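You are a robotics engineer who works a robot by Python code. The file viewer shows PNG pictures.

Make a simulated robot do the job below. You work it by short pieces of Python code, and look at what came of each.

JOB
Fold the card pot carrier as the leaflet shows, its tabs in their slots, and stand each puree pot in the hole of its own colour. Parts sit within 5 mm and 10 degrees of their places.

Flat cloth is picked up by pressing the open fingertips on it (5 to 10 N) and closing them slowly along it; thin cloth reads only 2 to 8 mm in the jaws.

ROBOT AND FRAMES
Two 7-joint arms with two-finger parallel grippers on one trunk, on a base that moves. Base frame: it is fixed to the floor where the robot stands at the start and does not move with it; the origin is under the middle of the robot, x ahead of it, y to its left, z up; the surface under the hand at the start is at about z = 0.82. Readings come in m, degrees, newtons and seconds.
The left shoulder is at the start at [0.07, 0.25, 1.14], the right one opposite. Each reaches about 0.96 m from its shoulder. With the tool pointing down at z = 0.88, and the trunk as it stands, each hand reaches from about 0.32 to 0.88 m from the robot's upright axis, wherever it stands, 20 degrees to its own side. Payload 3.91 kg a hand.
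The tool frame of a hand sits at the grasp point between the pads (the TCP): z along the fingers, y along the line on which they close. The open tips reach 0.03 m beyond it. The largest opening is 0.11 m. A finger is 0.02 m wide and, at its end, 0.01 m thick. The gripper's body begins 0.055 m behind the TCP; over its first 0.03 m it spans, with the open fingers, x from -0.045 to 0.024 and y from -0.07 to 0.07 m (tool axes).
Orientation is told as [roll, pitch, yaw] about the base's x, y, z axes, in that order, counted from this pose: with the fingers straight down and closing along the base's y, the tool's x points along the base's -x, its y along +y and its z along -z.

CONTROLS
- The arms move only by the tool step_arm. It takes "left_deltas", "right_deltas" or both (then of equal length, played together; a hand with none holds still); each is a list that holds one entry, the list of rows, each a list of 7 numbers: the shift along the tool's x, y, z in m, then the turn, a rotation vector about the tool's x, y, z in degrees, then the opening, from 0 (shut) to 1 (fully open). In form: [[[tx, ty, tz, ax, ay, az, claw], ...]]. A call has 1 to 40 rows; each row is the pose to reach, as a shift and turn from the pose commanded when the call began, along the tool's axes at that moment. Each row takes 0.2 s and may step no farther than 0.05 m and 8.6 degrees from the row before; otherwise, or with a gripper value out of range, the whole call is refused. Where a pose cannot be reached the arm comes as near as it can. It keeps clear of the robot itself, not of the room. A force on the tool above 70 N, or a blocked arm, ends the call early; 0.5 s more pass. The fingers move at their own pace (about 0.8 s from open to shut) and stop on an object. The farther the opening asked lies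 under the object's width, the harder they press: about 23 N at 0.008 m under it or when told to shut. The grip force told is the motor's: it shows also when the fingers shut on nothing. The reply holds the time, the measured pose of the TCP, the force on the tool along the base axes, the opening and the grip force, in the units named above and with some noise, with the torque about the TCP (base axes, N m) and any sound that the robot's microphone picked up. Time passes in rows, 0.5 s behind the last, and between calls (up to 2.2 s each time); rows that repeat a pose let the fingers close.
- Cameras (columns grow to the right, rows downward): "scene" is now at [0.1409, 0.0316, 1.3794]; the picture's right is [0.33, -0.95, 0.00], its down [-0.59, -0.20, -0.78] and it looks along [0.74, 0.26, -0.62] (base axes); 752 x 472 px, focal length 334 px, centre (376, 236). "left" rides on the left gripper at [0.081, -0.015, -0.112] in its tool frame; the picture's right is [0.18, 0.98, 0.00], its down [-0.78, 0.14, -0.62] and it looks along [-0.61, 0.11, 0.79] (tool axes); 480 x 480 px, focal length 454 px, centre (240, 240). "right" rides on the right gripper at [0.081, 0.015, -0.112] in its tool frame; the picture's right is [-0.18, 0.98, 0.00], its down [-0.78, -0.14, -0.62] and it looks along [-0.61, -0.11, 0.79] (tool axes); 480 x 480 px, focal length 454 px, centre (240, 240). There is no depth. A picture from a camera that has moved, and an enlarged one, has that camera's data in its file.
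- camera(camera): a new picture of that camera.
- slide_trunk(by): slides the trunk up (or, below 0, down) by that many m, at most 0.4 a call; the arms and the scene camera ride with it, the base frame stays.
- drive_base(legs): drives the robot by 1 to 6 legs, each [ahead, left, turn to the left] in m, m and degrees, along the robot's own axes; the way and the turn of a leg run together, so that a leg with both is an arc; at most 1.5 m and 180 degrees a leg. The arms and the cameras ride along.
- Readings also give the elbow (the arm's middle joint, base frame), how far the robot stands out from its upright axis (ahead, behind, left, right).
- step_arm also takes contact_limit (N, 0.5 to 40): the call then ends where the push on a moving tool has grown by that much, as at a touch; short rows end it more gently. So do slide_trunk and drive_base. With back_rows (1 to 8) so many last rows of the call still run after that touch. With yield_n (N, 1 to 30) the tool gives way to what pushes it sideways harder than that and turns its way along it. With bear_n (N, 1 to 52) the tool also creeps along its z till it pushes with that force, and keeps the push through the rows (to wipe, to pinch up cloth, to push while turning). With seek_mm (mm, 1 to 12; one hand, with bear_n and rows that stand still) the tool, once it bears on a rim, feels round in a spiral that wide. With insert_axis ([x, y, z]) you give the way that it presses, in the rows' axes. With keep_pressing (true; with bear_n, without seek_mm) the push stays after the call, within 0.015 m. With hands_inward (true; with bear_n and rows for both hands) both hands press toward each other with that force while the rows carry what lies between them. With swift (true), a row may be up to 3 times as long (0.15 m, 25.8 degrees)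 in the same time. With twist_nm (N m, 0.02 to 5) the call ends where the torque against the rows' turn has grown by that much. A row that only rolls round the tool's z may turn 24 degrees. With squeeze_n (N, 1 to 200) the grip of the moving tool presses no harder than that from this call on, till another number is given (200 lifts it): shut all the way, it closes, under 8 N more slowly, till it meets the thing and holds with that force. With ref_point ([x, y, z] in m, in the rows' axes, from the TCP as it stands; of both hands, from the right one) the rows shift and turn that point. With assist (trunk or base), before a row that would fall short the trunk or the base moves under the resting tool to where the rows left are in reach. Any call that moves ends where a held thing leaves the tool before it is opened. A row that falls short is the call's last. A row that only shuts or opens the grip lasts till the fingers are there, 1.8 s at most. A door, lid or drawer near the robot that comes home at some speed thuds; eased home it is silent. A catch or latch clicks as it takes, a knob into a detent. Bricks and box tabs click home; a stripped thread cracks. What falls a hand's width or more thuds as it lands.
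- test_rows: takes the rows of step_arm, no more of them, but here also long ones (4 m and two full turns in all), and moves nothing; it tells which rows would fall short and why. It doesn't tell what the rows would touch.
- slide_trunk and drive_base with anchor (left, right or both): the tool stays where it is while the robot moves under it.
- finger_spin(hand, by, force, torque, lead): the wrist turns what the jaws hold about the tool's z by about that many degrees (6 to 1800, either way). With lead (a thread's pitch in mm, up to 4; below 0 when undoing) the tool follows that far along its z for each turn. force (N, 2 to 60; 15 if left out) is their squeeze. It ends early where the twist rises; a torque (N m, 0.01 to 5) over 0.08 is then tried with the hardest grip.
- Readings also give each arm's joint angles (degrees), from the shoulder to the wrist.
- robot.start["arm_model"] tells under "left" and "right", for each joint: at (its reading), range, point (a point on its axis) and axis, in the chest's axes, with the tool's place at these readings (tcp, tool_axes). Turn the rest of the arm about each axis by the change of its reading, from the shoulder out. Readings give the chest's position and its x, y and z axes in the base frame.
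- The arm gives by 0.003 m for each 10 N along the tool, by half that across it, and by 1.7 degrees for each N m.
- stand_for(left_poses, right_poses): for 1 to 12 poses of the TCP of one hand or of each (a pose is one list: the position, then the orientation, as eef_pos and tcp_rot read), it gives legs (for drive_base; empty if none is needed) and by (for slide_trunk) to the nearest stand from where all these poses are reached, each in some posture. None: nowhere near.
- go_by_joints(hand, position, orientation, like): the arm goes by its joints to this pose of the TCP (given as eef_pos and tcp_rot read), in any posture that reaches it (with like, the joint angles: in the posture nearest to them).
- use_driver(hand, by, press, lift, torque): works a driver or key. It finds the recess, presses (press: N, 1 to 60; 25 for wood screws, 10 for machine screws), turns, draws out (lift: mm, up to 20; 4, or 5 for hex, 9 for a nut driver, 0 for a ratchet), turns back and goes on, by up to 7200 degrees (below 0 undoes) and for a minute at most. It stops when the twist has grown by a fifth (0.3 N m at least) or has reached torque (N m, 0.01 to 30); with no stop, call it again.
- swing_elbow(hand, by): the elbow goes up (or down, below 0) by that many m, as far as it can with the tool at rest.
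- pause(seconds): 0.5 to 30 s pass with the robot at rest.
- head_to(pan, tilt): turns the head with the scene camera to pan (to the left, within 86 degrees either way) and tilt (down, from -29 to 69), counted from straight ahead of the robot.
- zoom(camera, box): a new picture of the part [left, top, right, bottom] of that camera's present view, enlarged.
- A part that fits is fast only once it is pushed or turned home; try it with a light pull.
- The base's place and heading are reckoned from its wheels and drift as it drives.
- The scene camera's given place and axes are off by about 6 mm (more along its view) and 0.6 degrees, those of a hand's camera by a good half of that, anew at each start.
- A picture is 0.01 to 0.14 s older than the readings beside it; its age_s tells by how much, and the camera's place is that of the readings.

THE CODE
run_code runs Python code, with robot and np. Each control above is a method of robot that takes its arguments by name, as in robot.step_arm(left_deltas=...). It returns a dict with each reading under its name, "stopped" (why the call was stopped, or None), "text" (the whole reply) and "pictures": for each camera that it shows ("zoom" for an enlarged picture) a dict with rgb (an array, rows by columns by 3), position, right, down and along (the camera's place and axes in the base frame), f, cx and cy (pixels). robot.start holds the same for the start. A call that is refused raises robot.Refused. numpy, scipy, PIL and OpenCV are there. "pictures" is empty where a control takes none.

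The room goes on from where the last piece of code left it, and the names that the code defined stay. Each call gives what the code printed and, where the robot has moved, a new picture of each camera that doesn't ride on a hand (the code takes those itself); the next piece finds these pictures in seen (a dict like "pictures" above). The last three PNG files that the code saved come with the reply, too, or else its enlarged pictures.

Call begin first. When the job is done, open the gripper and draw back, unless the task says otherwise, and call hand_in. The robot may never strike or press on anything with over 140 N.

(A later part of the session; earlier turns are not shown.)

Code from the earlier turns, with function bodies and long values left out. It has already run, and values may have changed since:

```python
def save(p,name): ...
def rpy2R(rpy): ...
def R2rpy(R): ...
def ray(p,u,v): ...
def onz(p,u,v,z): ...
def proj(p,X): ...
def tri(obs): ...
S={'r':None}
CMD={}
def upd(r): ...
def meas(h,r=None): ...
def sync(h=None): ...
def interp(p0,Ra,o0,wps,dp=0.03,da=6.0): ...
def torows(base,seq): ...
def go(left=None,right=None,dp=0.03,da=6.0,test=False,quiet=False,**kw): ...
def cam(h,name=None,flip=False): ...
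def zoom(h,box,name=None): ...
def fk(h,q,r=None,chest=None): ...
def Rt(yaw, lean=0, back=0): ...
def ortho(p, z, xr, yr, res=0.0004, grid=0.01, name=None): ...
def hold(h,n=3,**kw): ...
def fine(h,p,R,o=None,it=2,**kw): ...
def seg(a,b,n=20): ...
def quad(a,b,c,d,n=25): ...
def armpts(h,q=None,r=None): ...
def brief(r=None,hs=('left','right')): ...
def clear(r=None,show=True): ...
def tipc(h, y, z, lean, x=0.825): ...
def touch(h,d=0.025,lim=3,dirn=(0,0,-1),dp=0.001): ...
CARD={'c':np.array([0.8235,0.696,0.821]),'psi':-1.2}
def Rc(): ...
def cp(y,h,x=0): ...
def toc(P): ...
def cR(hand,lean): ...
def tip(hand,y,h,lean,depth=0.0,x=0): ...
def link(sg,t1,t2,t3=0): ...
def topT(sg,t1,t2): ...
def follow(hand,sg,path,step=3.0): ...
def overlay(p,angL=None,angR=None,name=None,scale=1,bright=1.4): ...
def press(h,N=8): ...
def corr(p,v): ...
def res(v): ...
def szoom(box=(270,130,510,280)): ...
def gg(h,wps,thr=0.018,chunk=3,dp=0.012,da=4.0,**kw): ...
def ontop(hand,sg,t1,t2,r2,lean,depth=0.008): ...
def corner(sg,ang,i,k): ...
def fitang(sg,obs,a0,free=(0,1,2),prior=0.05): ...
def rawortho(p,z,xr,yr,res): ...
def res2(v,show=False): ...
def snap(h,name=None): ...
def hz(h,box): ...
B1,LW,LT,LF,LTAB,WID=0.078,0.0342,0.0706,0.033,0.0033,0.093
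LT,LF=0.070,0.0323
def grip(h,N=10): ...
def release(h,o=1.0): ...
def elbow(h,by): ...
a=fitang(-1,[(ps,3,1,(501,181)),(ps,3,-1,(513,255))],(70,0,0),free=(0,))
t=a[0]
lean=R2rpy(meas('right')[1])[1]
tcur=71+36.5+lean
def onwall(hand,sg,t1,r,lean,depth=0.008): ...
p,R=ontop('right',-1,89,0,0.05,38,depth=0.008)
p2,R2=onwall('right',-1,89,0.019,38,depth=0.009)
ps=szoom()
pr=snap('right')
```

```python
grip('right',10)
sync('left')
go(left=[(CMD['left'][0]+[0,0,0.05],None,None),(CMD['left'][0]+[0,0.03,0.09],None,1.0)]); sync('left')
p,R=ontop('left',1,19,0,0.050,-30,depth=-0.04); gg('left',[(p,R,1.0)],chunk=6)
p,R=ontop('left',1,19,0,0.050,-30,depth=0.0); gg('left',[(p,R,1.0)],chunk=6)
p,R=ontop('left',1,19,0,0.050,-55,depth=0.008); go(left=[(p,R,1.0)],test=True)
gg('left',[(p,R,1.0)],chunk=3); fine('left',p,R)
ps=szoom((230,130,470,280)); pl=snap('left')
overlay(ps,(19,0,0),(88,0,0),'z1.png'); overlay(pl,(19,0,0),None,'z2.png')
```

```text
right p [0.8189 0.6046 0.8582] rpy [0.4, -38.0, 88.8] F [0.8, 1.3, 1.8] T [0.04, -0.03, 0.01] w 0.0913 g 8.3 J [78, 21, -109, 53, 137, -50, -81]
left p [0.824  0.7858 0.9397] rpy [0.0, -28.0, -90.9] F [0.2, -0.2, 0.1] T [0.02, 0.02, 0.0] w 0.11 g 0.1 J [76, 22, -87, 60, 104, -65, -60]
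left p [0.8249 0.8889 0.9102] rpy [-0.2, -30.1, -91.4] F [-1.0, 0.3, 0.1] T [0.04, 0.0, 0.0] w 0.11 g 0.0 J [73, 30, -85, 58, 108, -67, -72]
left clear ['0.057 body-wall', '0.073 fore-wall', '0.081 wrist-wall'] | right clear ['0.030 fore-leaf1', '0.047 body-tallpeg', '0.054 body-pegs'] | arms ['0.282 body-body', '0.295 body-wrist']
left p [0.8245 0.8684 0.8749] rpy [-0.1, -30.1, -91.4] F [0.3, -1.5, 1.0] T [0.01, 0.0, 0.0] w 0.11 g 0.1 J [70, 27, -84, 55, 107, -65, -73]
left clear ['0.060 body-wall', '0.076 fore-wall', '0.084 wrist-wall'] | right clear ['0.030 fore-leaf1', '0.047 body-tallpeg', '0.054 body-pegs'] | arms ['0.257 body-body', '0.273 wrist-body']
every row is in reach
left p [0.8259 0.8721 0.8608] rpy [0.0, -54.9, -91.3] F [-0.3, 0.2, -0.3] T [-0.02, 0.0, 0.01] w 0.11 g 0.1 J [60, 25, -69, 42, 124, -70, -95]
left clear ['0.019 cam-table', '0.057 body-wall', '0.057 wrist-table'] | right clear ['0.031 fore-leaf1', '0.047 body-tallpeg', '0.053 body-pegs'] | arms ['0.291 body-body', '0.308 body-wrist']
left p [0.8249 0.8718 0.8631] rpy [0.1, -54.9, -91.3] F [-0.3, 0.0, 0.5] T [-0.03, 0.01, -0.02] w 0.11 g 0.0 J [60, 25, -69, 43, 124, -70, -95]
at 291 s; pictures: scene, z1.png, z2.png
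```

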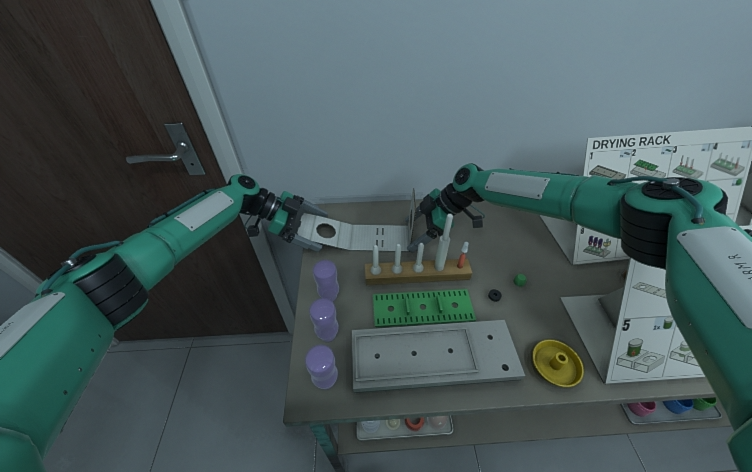

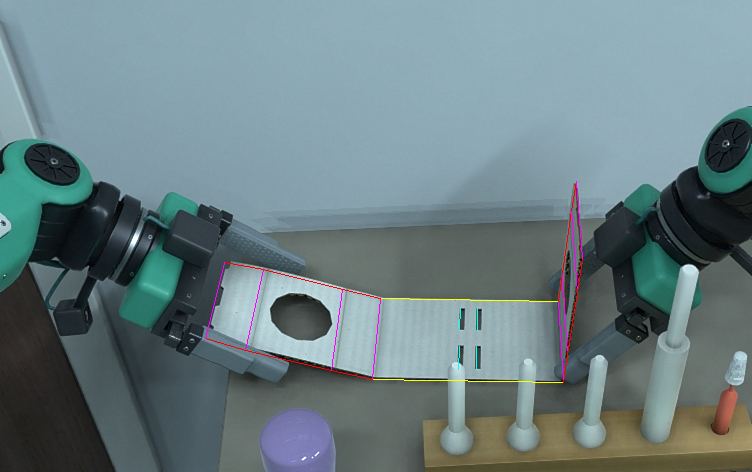

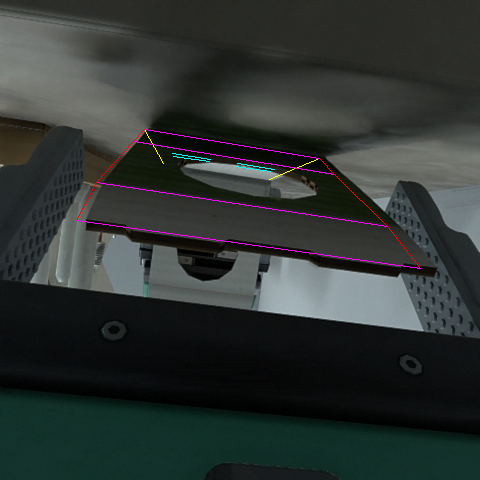

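```python
CARD['psi']=-1.5; CARD['c']=np.array([0.8215,0.6955,0.8225])
go(left=[(CMD['left'][0]+[0.0015,0,0],None,None)],quiet=True)
if grip('left'):
    gg('left',follow('left',1,[(19,0),(45,0)],step=2.5),chunk=11,thr=0.0); brief(hs=['right'])
    overlay(szoom(),(45,0,0),(88,0,0),'z1.png')
    gg('left',follow('left',1,[(45,0),(95,0)],step=2.5),chunk=5,thr=0.02); brief(hs=['right'])
    overlay(szoom(),(95,0,0),(88,0,0),'z2.png')
```

```text
left p [0.8258 0.8729 0.8631] rpy [-0.3, -55.1, -90.9] F [1.0, 1.2, 0.5] T [0.0, -0.06, 0.01] w 0.0915 g 8.5 J [60, 25, -69, 42, 124, -70, -95]
left p [0.8238 0.8456 0.9021] rpy [0.1, -29.1, -91.0] F [0.7, 2.2, 0.0] T [0.08, -0.03, -0.01] w 0.0915 g 8.5 J [72, 26, -86, 58, 106, -65, -68]
left clear ['0.061 body-wall', '0.077 fore-wall', '0.085 wrist-wall'] | right clear ['0.030 fore-leaf1', '0.048 body-tallpeg', '0.054 body-pegs'] | arms ['0.238 body-body', '0.251 body-wrist']
right p [0.8189 0.6042 0.858 ] rpy [0.3, -38.0, 89.3] F [-0.6, -1.1, 3.0] T [0.03, -0.02, 0.24] w 0.0913 g 8.6 J [78, 21, -110, 53, 138, -50, -81]
left p [0.8223 0.7576 0.9261] rpy [0.3, 20.7, -91.1] F [1.4, 1.1, 0.8] T [0.03, -0.06, 0.06] w 0.0915 g 8.9 J [84, -1, -108, 45, 84, -88, -44]
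left clear ['0.069 body-pegs', '0.075 body-wall', '0.098 fore-wall'] | right clear ['0.029 fore-leaf1', '0.047 body-tallpeg', '0.054 body-pegs'] | arms ['0.097 body-body', '0.100 wrist-body']
right p [0.819  0.6038 0.8582] rpy [0.3, -38.2, 89.4] F [-1.9, -1.2, 1.1] T [0.0, -0.04, 0.28] w 0.0913 g 8.6 J [78, 21, -110, 53, 138, -49, -82]
at 302 s; pictures: scene, z1.png, z2.png
```

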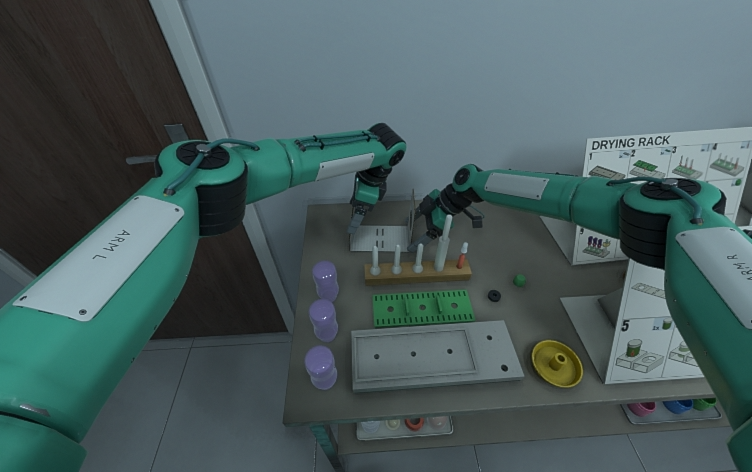

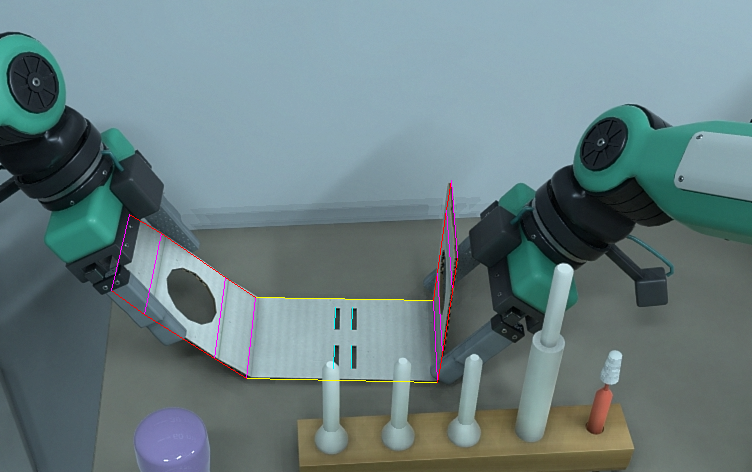

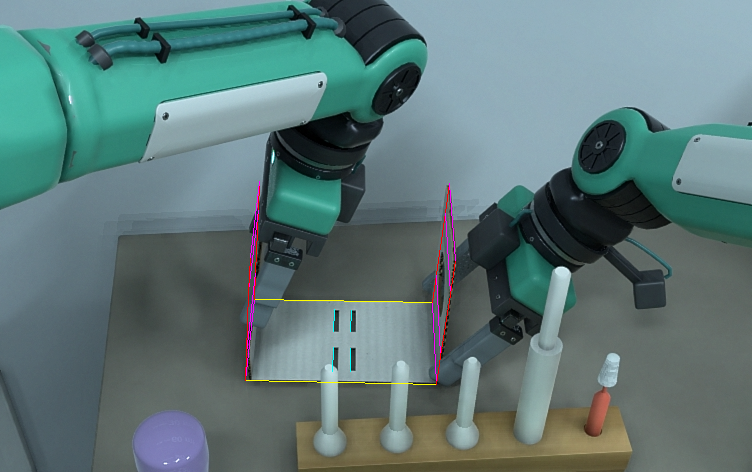

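```python
hold('left',12,quiet=True)
release('left'); hold('left',3,quiet=True)
p,R=ontop('left',1,68,0,0.058,15,depth=0.003); p2,R2=ontop('left',1,68,0,0.058,-25,depth=0.003); p3,R3=ontop('left',1,66,0,0.050,-50,depth=0.008)
gg('left',[(p,R,None),(p2,R2,None),(p3,R3,None)],chunk=7,thr=0.0); fine('left',p3,R3)
ps=szoom((230,130,470,280)); pl=snap('left')
overlay(ps,(66,0,0),(88,0,0),'z1.png'); overlay(pl,(66,0,0),None,'z2.png')
```

```text
left p [0.8247 0.8237 0.9141] rpy [0.3, -50.1, -92.0] F [0.0, -0.8, -0.6] T [-0.02, -0.02, 0.01] w 0.1097 g 0.1 J [65, 26, -74, 54, 120, -65, -82]
left clear ['0.062 body-wall', '0.075 fore-wall', '0.083 wrist-wall'] | right clear ['0.030 fore-leaf1', '0.046 body-tallpeg', '0.052 body-pegs'] | arms ['0.242 body-body', '0.255 body-wrist']
left p [0.8243 0.8236 0.9135] rpy [0.1, -49.5, -91.9] F [-0.1, 0.0, -0.7] T [-0.01, 0.01, -0.01] w 0.1097 g 0.2 J [65, 26, -74, 54, 119, -65, -81]
at 315 s; pictures: scene, z1.png, z2.png
```

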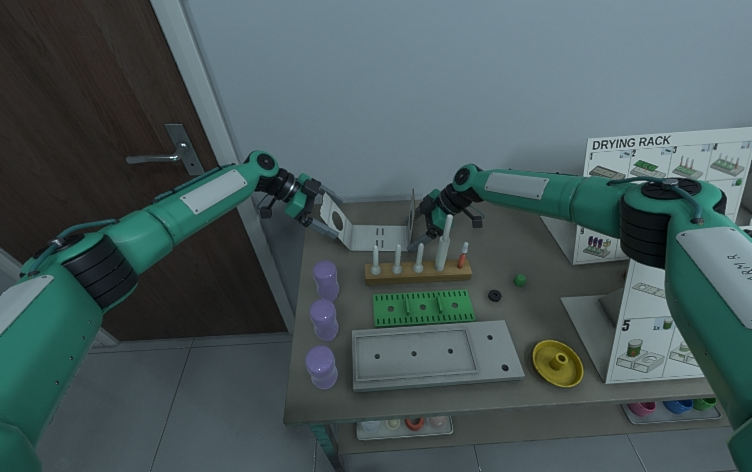

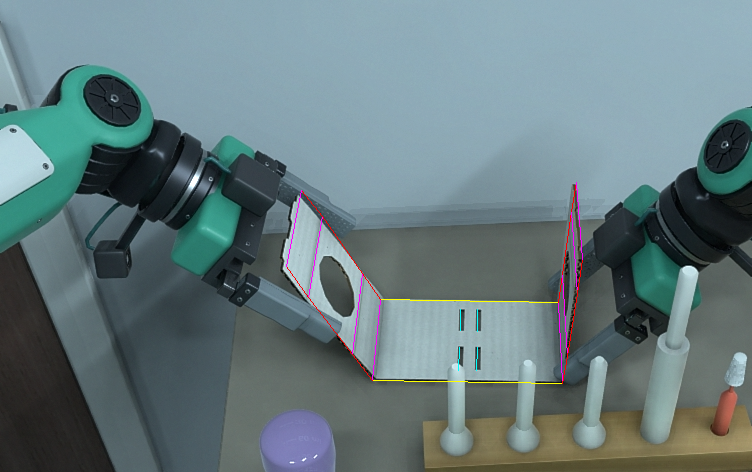

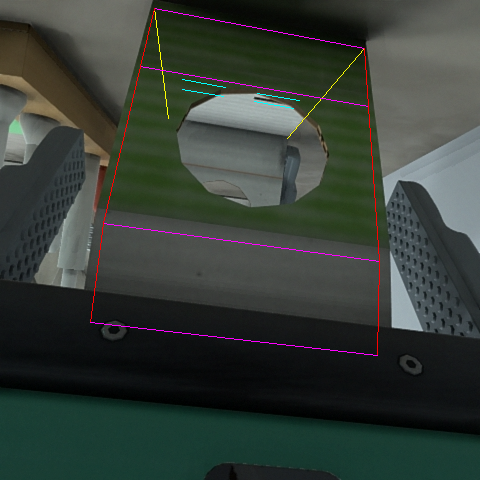

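```python
if grip('left'):
    gg('left',follow('left',1,[(65,0),(121,0)],step=2.5),chunk=8,thr=0.02); brief(hs=['right'])
    hold('left',18,quiet=True)
    overlay(szoom(),(121,0,0),(88,0,0),'z1.png')
    gg('left',follow('left',1,[(121,0),(95,0)],step=2.5),chunk=11,thr=0.0)
    release('left')
    p,R=ontop('left',1,90,0,0.048,-62,depth=0.008)
    gg('left',[(p,R,None)],chunk=5,thr=0.0); fine('left',p,R)
ps=szoom((230,130,470,280)); pl=snap('left')
overlay(ps,(90,0,0),(88,0,0),'z2.png'); overlay(pl,(90,0,0),None,'z3.png')
```

```text
left p [0.8247 0.824  0.9136] rpy [0.7, -49.6, -92.3] F [0.4, -0.4, -0.1] T [-0.02, -0.05, -0.07] w 0.0914 g 9.5 J [65, 26, -74, 54, 119, -65, -82]
left p [0.8228 0.7266 0.9148] rpy [-0.2, 6.3, -92.0] F [1.0, 0.8, 0.2] T [0.04, -0.17, 0.04] w 0.0914 g 9.2 J [83, 2, -104, 47, 90, -79, -46]
left clear ['0.073 body-pegs', '0.074 body-wall', '0.094 fore-wall'] | right clear ['0.030 fore-leaf1', '0.047 body-tallpeg', '0.054 body-pegs'] | arms ['0.083 body-body', '0.092 body-wrist']
right p [0.8193 0.6041 0.8577] rpy [0.3, -37.9, 89.0] F [-0.8, -1.2, 0.8] T [-0.03, 0.05, 0.03] w 0.0913 g 8.7 J [78, 21, -110, 54, 138, -49, -81]
left p [0.8219 0.7731 0.9273] rpy [0.2, -19.9, -91.8] F [0.5, -0.3, 0.2] T [-0.02, -0.01, 0.13] w 0.0914 g 8.8 J [78, 18, -92, 59, 100, -67, -56]
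left clear ['0.071 body-wall', '0.088 fore-wall', '0.096 body-purple'] | right clear ['0.031 fore-leaf1', '0.046 body-tallpeg', '0.052 body-pegs'] | arms ['0.161 body-body', '0.171 body-wrist']
left p [0.8251 0.7937 0.9139] rpy [-0.2, -61.9, -91.3] F [-1.7, 0.3, 0.2] T [-0.04, 0.03, 0.02] w 0.1096 g 0.1 J [61, 23, -68, 49, 127, -66, -89]
left clear ['0.054 cam-table', '0.062 body-wall', '0.074 fore-wall'] | right clear ['0.031 fore-leaf1', '0.046 body-tallpeg', '0.052 body-pegs'] | arms ['0.223 body-body', '0.237 body-wrist']
left p [0.824  0.7921 0.9157] rpy [-0.3, -61.9, -91.7] F [-0.3, 0.2, -0.1] T [-0.01, -0.01, -0.01] w 0.1096 g 0.1 J [61, 23, -68, 50, 127, -66, -89]
at 336 s; pictures: scene, z1.png, z2.png, z3.png
```

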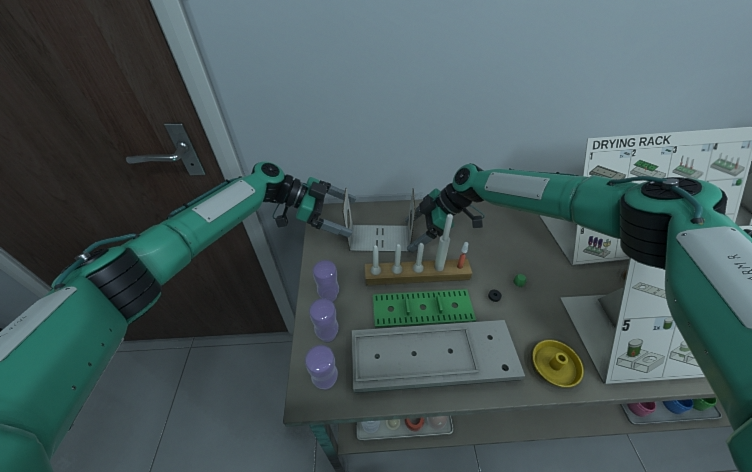

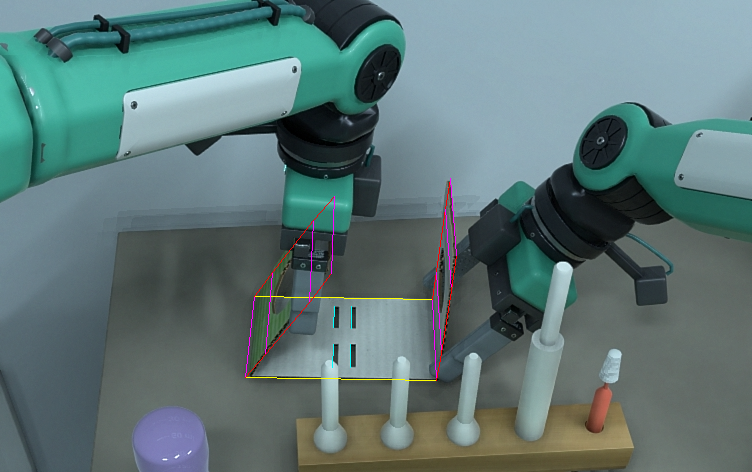

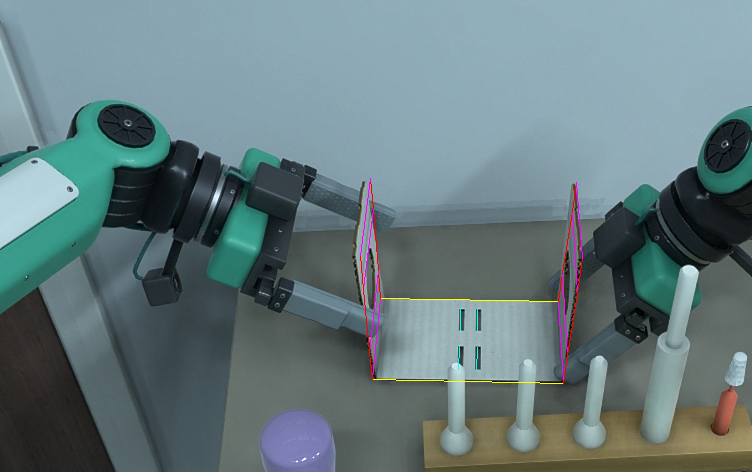

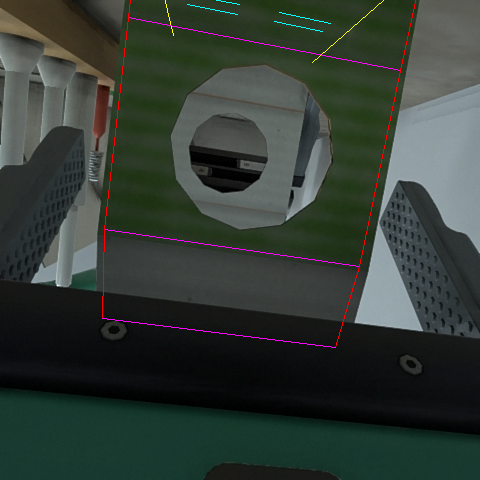

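```python
a=fitang(1,[(ps,3,1,(365,181)),(ps,3,-1,(357,258))],(87,0,0),free=(0,))
if grip('left'):
    gg('left',follow('left',1,[(87.5,0),(86,45)],step=2.5),chunk=10,thr=0.02); brief(hs=['right'])
    overlay(szoom(),(86,45,0),(89,0,0),'z1.png')
    gg('left',follow('left',1,[(86,45),(82,78)],step=2.5),chunk=5,thr=0.02); brief(hs=['right'])
    hold('left',12,quiet=True)
    overlay(szoom(),(82,78,0),(89,0,0),'z2.png')
```

```text
angles [88.6  0.   0. ] res [ 1.2 -2.1 -1.1 -2.8  0.1]
left p [0.8241 0.7925 0.9157] rpy [0.3, -62.0, -92.3] F [-1.7, 0.2, 0.7] T [-0.01, -0.05, -0.03] w 0.0913 g 8.7 J [61, 23, -68, 49, 127, -66, -89]
left p [0.8227 0.7482 0.9123] rpy [-0.5, -18.9, -91.3] F [0.3, -2.6, 4.9] T [-0.09, 0.16, -0.01] w 0.0913 g 8.8 J [78, 15, -94, 55, 100, -67, -55]
left clear ['0.070 body-wall', '0.081 body-pegs', '0.086 fore-wall'] | right clear ['0.030 fore-leaf1', '0.047 body-tallpeg', '0.053 body-pegs'] | arms ['0.133 body-body', '0.143 body-wrist']
right p [0.8192 0.605  0.8564] rpy [0.1, -38.3, 89.0] F [-0.7, 3.1, 0.7] T [0.14, -0.05, 0.15] w 0.0913 g 8.4 J [78, 21, -110, 53, 138, -49, -81]
left p [0.8219 0.7257 0.8923] rpy [-0.5, 10.7, -91.4] F [0.3, -2.7, 4.9] T [0.03, 0.02, 0.06] w 0.0913 g 8.2 J [81, -2, -106, 40, 88, -80, -46]
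left clear ['0.062 body-pegs', '0.074 body-wall', '0.094 fore-wall'] | right clear ['0.032 fore-leaf1', '0.047 body-tallpeg', '0.054 body-pegs'] | arms ['0.068 body-body', '0.073 wrist-body']
right p [0.8195 0.6042 0.8577] rpy [0.3, -38.2, 88.9] F [0.6, 2.0, 1.2] T [0.11, -0.01, -0.01] w 0.0913 g 8.4 J [78, 21, -110, 53, 138, -49, -82]
at 349 s; pictures: scene, z1.png, z2.png
```

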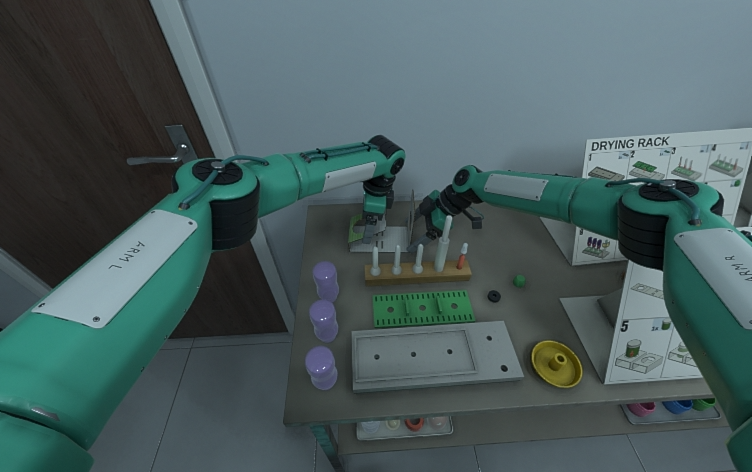

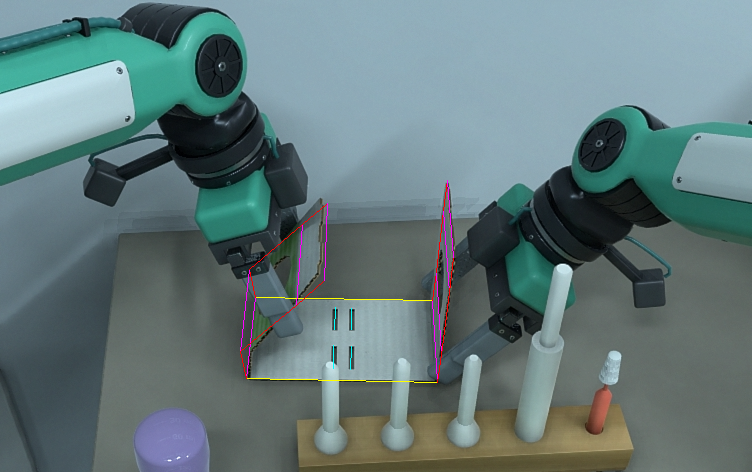

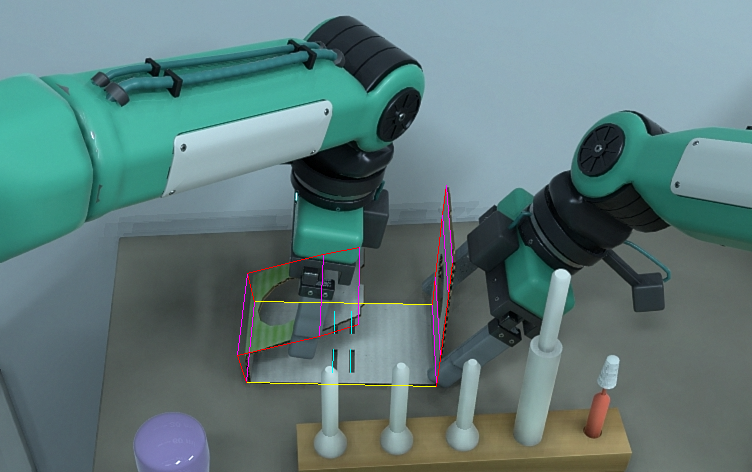

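```python
gg('left',follow('left',1,[(82,78),(86,52)],step=2.5),chunk=11,thr=0.0)
release('left')
p,R=ontop('left',1,87,48,0.046,-30,depth=0.008); p2,R2=ontop('left',1,87,48,0.046,-62,depth=0.008)
gg('left',[(p,R,None),(p2,R2,None)],chunk=6,thr=0.0); fine('left',p2,R2)
ps=szoom((290,150,450,270)); pl=snap('left')
overlay(ps,(87,48,0),(89,0,0),'z1.png'); overlay(pl,(87,48,0),None,'z2.png',scale=2)
```

```text
left p [0.8219 0.7426 0.908 ] rpy [-0.4, -11.3, -91.3] F [0.8, 0.3, 0.4] T [0.02, 0.0, 0.01] w 0.0913 g 8.8 J [80, 11, -97, 53, 97, -69, -51]
left clear ['0.071 body-wall', '0.074 body-pegs', '0.088 fore-wall'] | right clear ['0.031 fore-leaf1', '0.047 body-tallpeg', '0.054 body-pegs'] | arms ['0.116 body-body', '0.126 body-wrist']
left p [0.8225 0.765  0.8973] rpy [0.4, -62.1, -91.5] F [0.9, -0.7, 0.0] T [-0.02, -0.01, -0.03] w 0.11 g 0.0 J [60, 20, -68, 47, 127, -63, -90]
left clear ['0.039 cam-table', '0.064 body-wall', '0.077 fore-wall'] | right clear ['0.032 fore-leaf1', '0.048 body-tallpeg', '0.055 body-pegs'] | arms ['0.193 body-body', '0.208 body-wrist']
left p [0.8231 0.7636 0.8984] rpy [0.2, -62.2, -91.9] F [-0.2, 0.4, -0.1] T [0.03, -0.04, 0.01] w 0.11 g 0.1 J [60, 19, -68, 46, 126, -64, -90]
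at 358 s; pictures: scene, z1.png, z2.png
```

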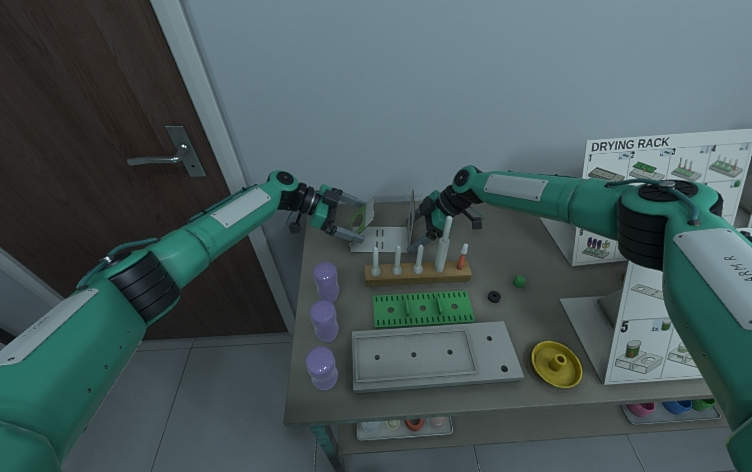

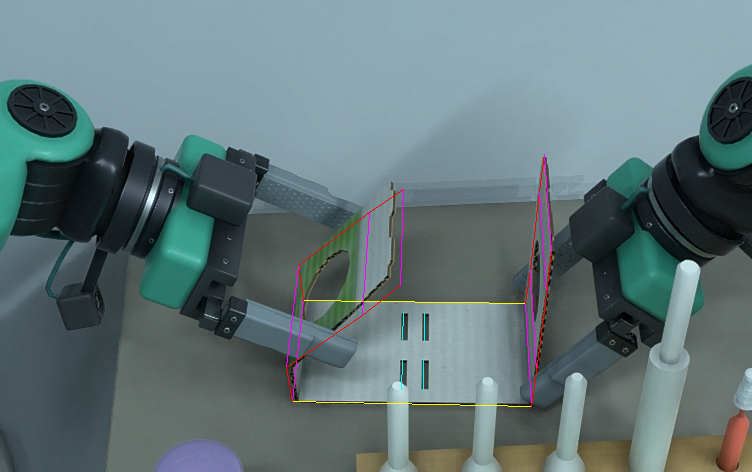

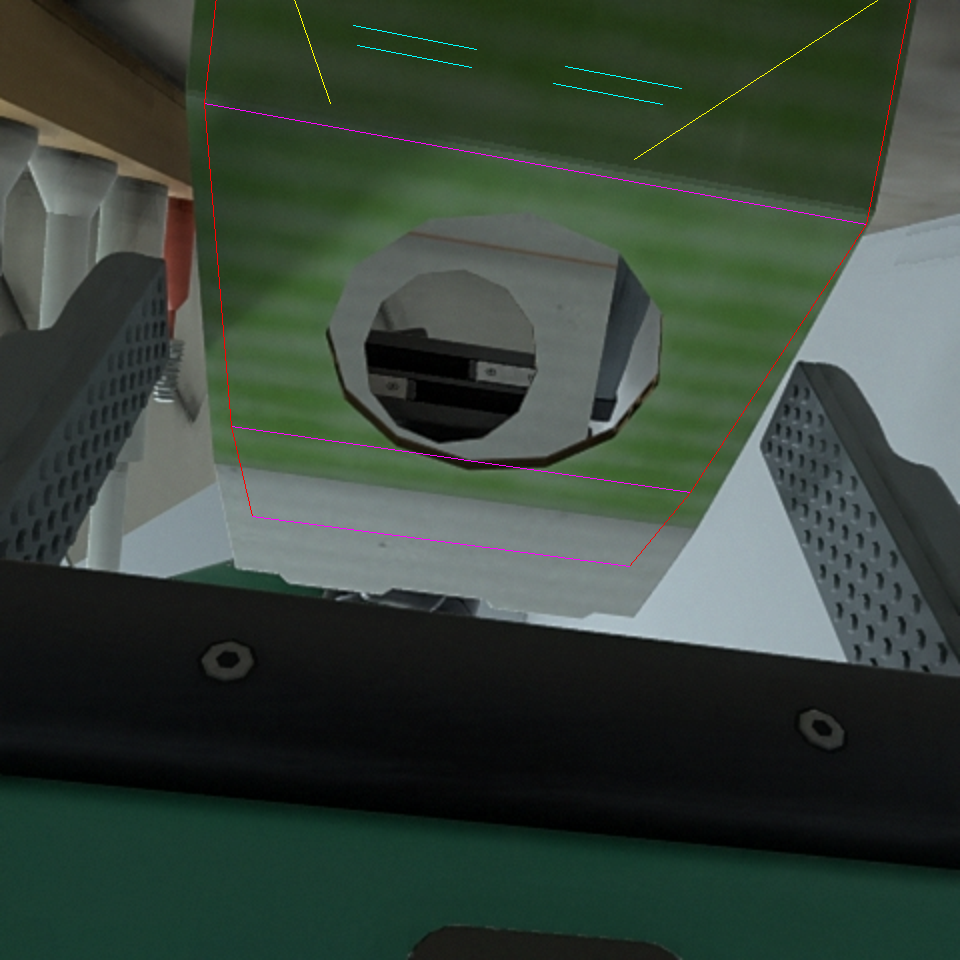

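```python
aL=fitang(1,[(ps,3,1,(393,187)),(ps,3,-1,(392,277)),(ps,1,-1,(289,366))],(87,42,0),free=(0,1))
p,R=ontop('left',1,aL[0],aL[1],0.048,-62,depth=0.012); fine('left',p,R)
grip('left',15)
release('right')
p,R=ontop('right',-1,89,0,0.055,36,depth=0.004); p2,R2=tip('right',-0.10,0.175,15); p3,R3=tip('right',-0.06,0.18,0)
gg('right',[(p,R,None),(p2,R2,None),(p3,R3,None)],chunk=6,thr=0.01)
go(right=[(None,None,0.02,4)],quiet=True)
p,R=tip('right',-0.02,0.17,0); p2,R2=tip('right',0.020,0.14,0)
gg('right',[(p,R,None),(p2,R2,None)],chunk=3,thr=0.02); fine('right',p2,R2)
ps=szoom((290,130,450,250)); pr=snap('right')
overlay(ps,aL,(89,0,0),'z1.png'); overlay(pr,aL,None,'z2.png',scale=2)
```

```text
angles [88.  42.6  0. ] res [ 2.4 -4.2 -0.9  2.  -1.5  1.4  0.   0. ]
left p [0.8236 0.7591 0.9018] rpy [-0.1, -62.0, -91.4] F [-0.4, -0.6, 0.0] T [0.01, 0.06, -0.01] w 0.11 g 0.1 J [60, 19, -68, 47, 126, -64, -90]
left p [0.8237 0.7589 0.9013] rpy [-0.4, -62.1, -91.1] F [-0.5, -1.0, 0.2] T [0.01, -0.06, 0.02] w 0.091 g 13.6 J [60, 19, -68, 46, 126, -64, -90]
right p [0.8188 0.6371 1.0319] rpy [-0.1, 0.1, 88.5] F [0.7, -0.3, -0.5] T [-0.03, 0.0, 0.0] w 0.11 g 0.1 J [104, 8, -126, 60, 120, -70, -46]
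left clear ['0.040 cam-table', '0.062 body-wall', '0.074 fore-wall'] | right clear ['0.080 body-wall', '0.102 fore-wall', '0.109 wrist-wall'] | arms ['0.167 body-body', '0.176 wrist-body']
right p [0.8199 0.7153 0.9918] rpy [-0.1, 0.2, 88.6] F [-0.1, 0.4, 0.1] T [0.01, 0.01, -0.01] w 0.0019 g 0.1 J [98, -2, -124, 50, 119, -70, -44]
left clear ['0.039 cam-table', '0.064 body-wall', '0.075 fore-wall'] | right clear ['0.076 body-wall', '0.097 fore-wall', '0.104 wrist-wall'] | arms ['0.087 body-body', '0.090 wrist-body']
right p [0.8224 0.7133 0.9921] rpy [-0.1, -0.3, 88.6] F [-1.0, -0.8, -0.4] T [0.0, -0.02, 0.04] w 0.0019 g 0.1 J [98, -2, -124, 49, 119, -70, -45]
at 381 s; pictures: scene, z1.png, z2.png
```

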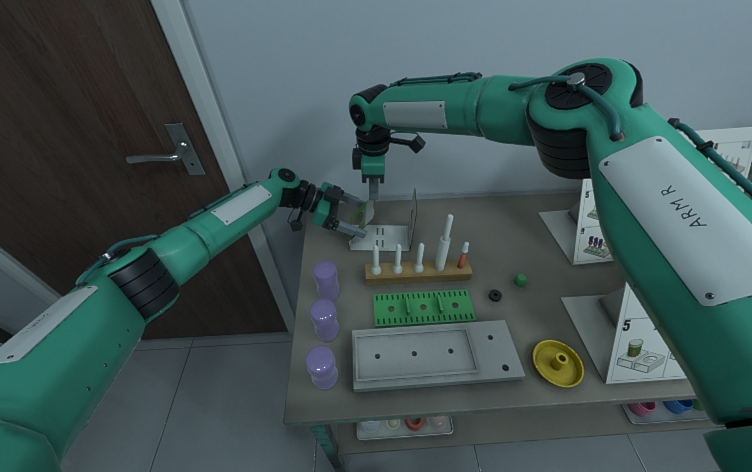

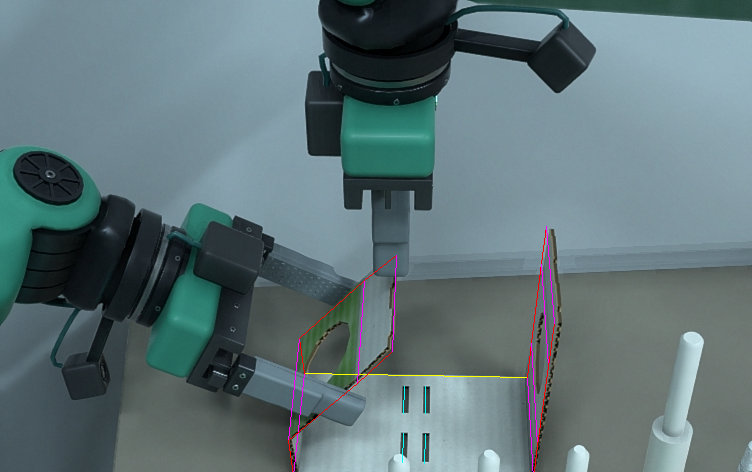

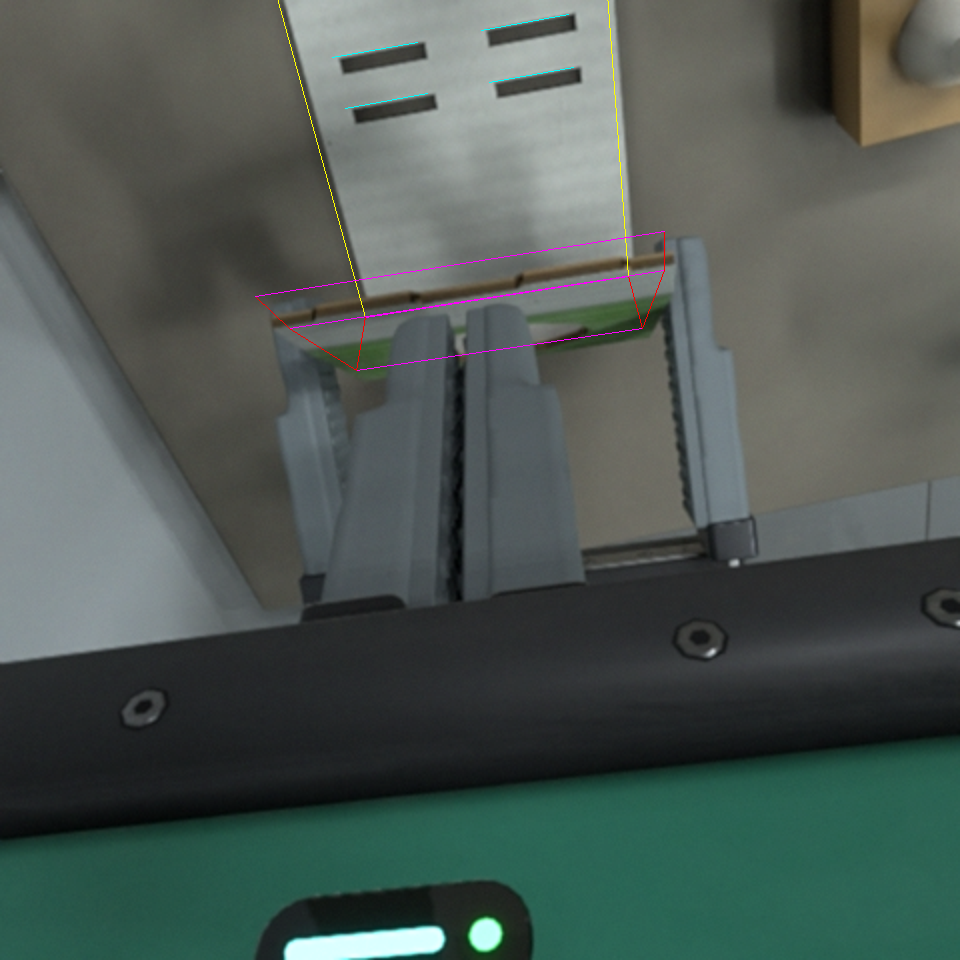

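```python
TH=0.0022
def pushpath(hand,sg,P3,phi0,phis,rc=0.0235):
    # all in the wing's own (s outward, h) frame; vertical finger 20 mm wide
    W=[]
    s0=P3[0]+0.022*np.cos(np.radians(phi0))+TH*np.sin(np.radians(phi0))+0.010; s1=P3[0]-rc-0.010
    for ph in phis:
        f=np.radians(ph); n=np.array([np.sin(f),-np.cos(f)]); d=np.array([np.cos(f),np.sin(f)])
        if ph<=180:
            sc=s0+(s1-s0)*max(0,(ph-phi0))/(180-phi0)
            r=min(LF,(P3[0]+TH*n[0]-(sc-0.010))/(-d[0])); h=P3[1]+r*d[1]+TH*n[1]
        else:
            q=P3+rc*d+TH*n; sc=q[0]-0.010; h=q[1]
        p,R=tip(hand,sg*sc,h,0); W.append((p,R,None))
    return W
P3L=link(1,*aL)[2]+[0.003,0.0005]; phi0=aL[0]+aL[1]; print(P3L,phi0)
W=pushpath('right',1,P3L,phi0,np.arange(phi0,180.1,(180-phi0)/14))
print([np.round(toc(w[0])[1:]*1000,1).tolist() for w in W])
sync('right')
go(right=[(W[0][0]+[0,0.002,0.012],W[0][1],None),(W[0][0]+[0,0.002,0.003],W[0][1],None)],dp=0.01); clear()
go(right=W,contact_limit=12); brief(); clear()
overlay(szoom((290,130,450,250)),(aL[0],aL[1],180-phi0),(89,0,0),'z1.png'); overlay(snap('left'),(aL[0],aL[1],180-phi0),None,'z2.png')
```

```text
[0.0367 0.0879] 130.53713181917465
[[34.1, 136.0], [31.9, 136.4], [29.7, 136.4], [27.5, 136.2], [25.3, 135.8], [23.1, 135.1], [20.9, 134.3], [18.6, 133.2], [16.4, 131.6], [14.2, 129.8], [12.0, 127.9], [9.8, 126.0], [7.6, 124.0], [5.4, 122.1], [3.2, 120.1]]
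right p [0.8219 0.7303 0.9609] rpy [0.0, -0.2, 88.1] F [0.3, -0.3, -1.4] T [0.03, -0.02, 0.01] w 0.0019 g 0.0 J [94, -5, -124, 45, 119, -69, -45]
left clear ['0.040 cam-table', '0.063 body-wall', '0.075 fore-wall'] | right clear ['0.073 body-wall', '0.094 fore-wall', '0.101 wrist-wall'] | arms ['0.051 body-body', '0.058 wrist-body']
right p [0.8225 0.7001 0.9427] rpy [-0.1, -0.1, 88.2] F [0.3, 1.7, 1.8] T [0.11, 0.02, -0.04] w 0.0019 g 0.1 J [92, -1, -122, 48, 115, -68, -45]
left p [0.8236 0.759  0.8997] rpy [-0.6, -61.8, -91.1] F [0.5, -2.8, 0.3] T [0.18, -0.03, -0.01] w 0.091 g 13.6 J [60, 19, -69, 46, 127, -64, -90]
right p [0.8225 0.7001 0.9427] rpy [-0.1, -0.1, 88.2] F [0.3, 1.7, 1.8] T [0.11, 0.02, -0.04] w 0.0019 g 0.1 J [92, -1, -122, 48, 115, -68, -45]
left clear ['0.039 cam-table', '0.063 body-wall', '0.075 fore-wall'] | right clear ['0.073 body-wall', '0.094 fore-wall', '0.095 body-pegs'] | arms ['0.060 body-body', '0.074 wrist-body']
at 386 s; pictures: scene, z1.png, z2.png
```

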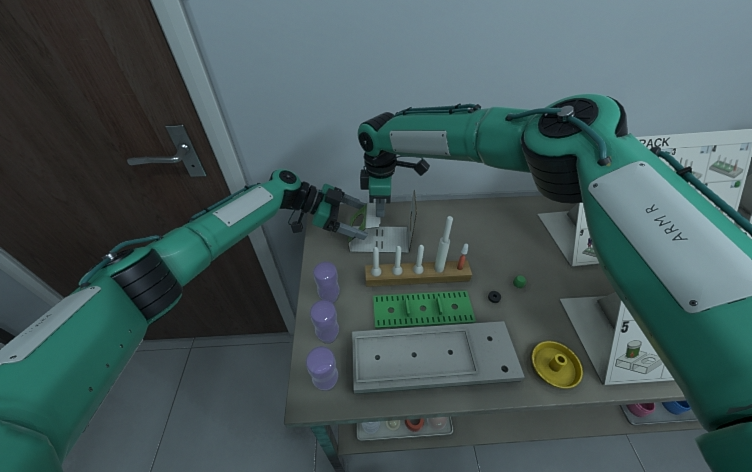

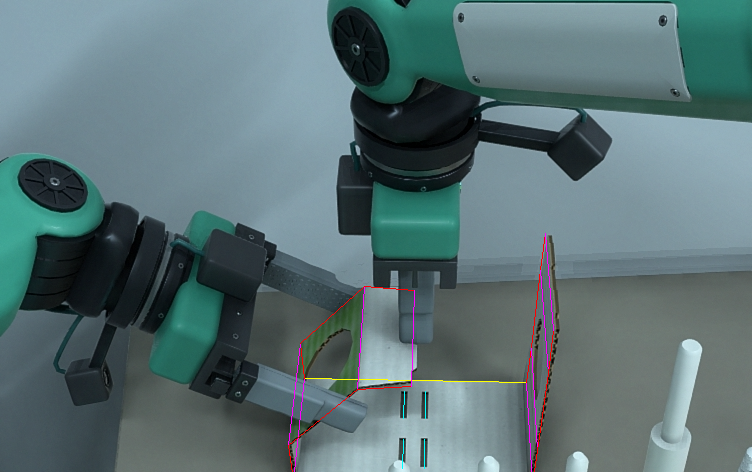

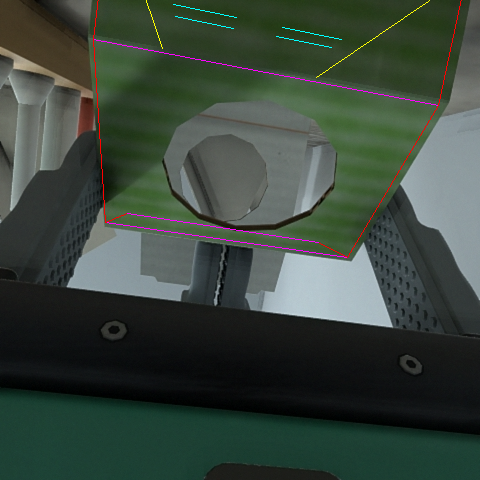

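```python
W=pushpath('right',1,P3L,phi0,np.arange(184,224.1,4))
go(right=W,contact_limit=12); brief(hs=['left']); clear()
overlay(szoom((290,130,450,250)),(aL[0],aL[1],224-phi0),(89,0,0),'z1.png')
if not S['r']['stopped']:
    W=pushpath('right',1,P3L,phi0,np.arange(228,256.1,4))
    go(right=W,contact_limit=12); brief(hs=['left']); clear()
    hold('right',15,quiet=True)
    overlay(szoom((290,130,450,250)),(aL[0],aL[1],256-phi0),(89,0,0),'z2.png'); overlay(snap('left'),(aL[0],aL[1],256-phi0),None,'z3.png')
```

```text
right p [0.8228 0.7035 0.9254] rpy [0.0, 0.3, 88.0] F [-1.3, -2.0, 1.3] T [-0.02, -0.01, 0.01] w 0.0019 g 0.0 J [90, -2, -122, 46, 114, -68, -45]
left p [0.8247 0.7608 0.9004] rpy [-0.6, -62.0, -91.1] F [-0.4, 2.6, -0.1] T [0.11, 0.02, 0.03] w 0.091 g 13.0 J [60, 19, -69, 46, 127, -64, -90]
left clear ['0.040 cam-table', '0.063 body-wall', '0.074 fore-wall'] | right clear ['0.073 body-wall', '0.082 body-pegs', '0.094 fore-wall'] | arms ['0.048 body-body', '0.062 body-wrist']
right p [0.823  0.7135 0.9188] rpy [0.0, 0.3, 88.0] F [0.0, -2.5, 1.3] T [-0.06, 0.04, 0.02] w 0.0019 g 0.1 J [89, -3, -122, 44, 113, -68, -45]
left p [0.8246 0.7608 0.9004] rpy [-0.6, -62.0, -91.1] F [0.2, 2.3, -0.2] T [0.03, -0.04, -0.01] w 0.091 g 13.8 J [60, 19, -69, 46, 127, -64, -90]
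left clear ['0.040 cam-table', '0.063 body-wall', '0.074 fore-wall'] | right clear ['0.072 body-wall', '0.076 body-pegs', '0.093 fore-wall'] | arms ['0.036 body-body', '0.049 body-wrist']
at 393 s; pictures: scene, z1.png, z2.png, z3.png
```

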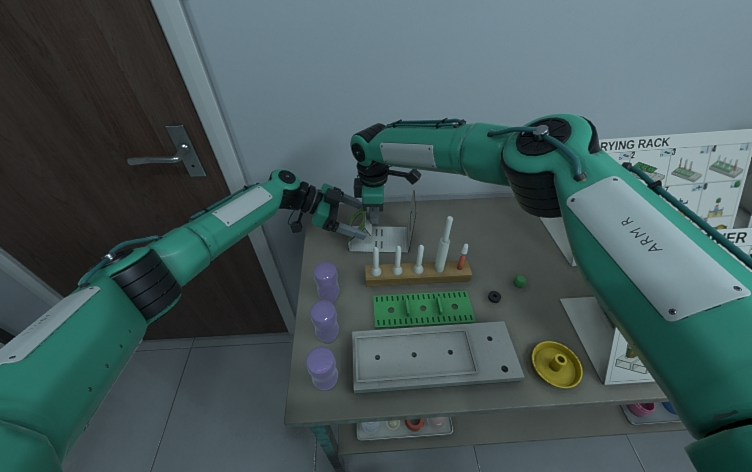

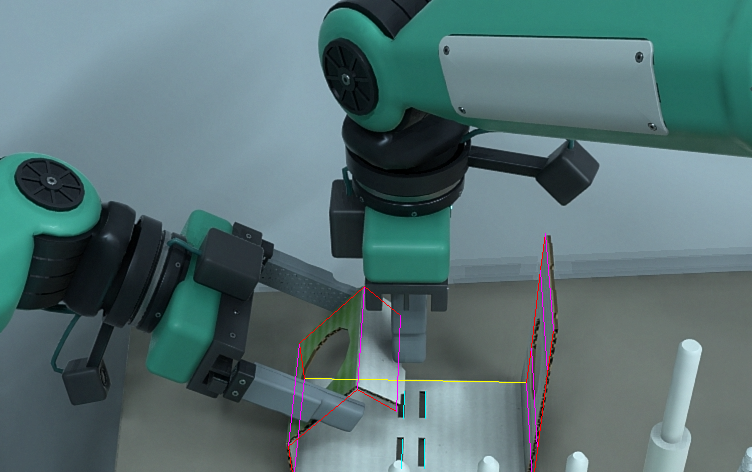

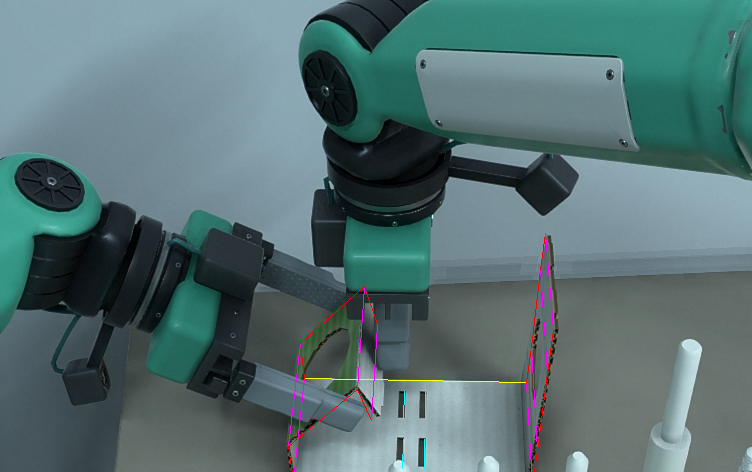

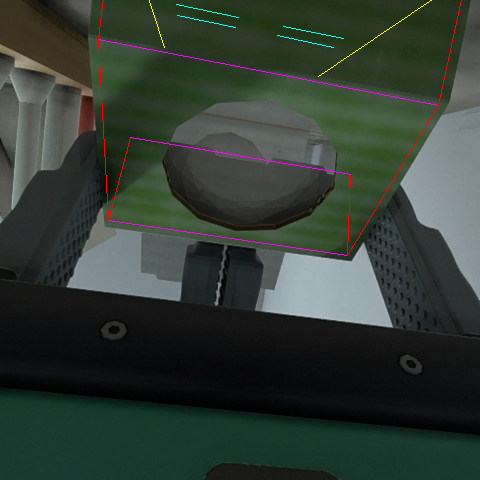

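```python
Wend=CMD['right']
go(right=[(CMD['right'][0]+Rc()@[0,-0.028,0.006],None,None),(None,None,None,4)],dp=0.005)
ps=szoom((320,180,420,255)); pr=snap('right')
overlay(ps,(aL[0],aL[1],88),(89,0,0),'z1.png'); overlay(pr,(aL[0],aL[1],88),None,'z2.png',scale=2); save(ps,'z3.png')
```

```text
right p [0.8216 0.6875 0.925 ] rpy [-0.1, 0.2, 88.1] F [0.6, 0.7, -0.2] T [-0.03, 0.01, -0.01] w 0.0019 g 0.0 J [90, 1, -122, 48, 112, -67, -45]
at 395 s; pictures: scene, z1.png, z2.png, z3.png
```

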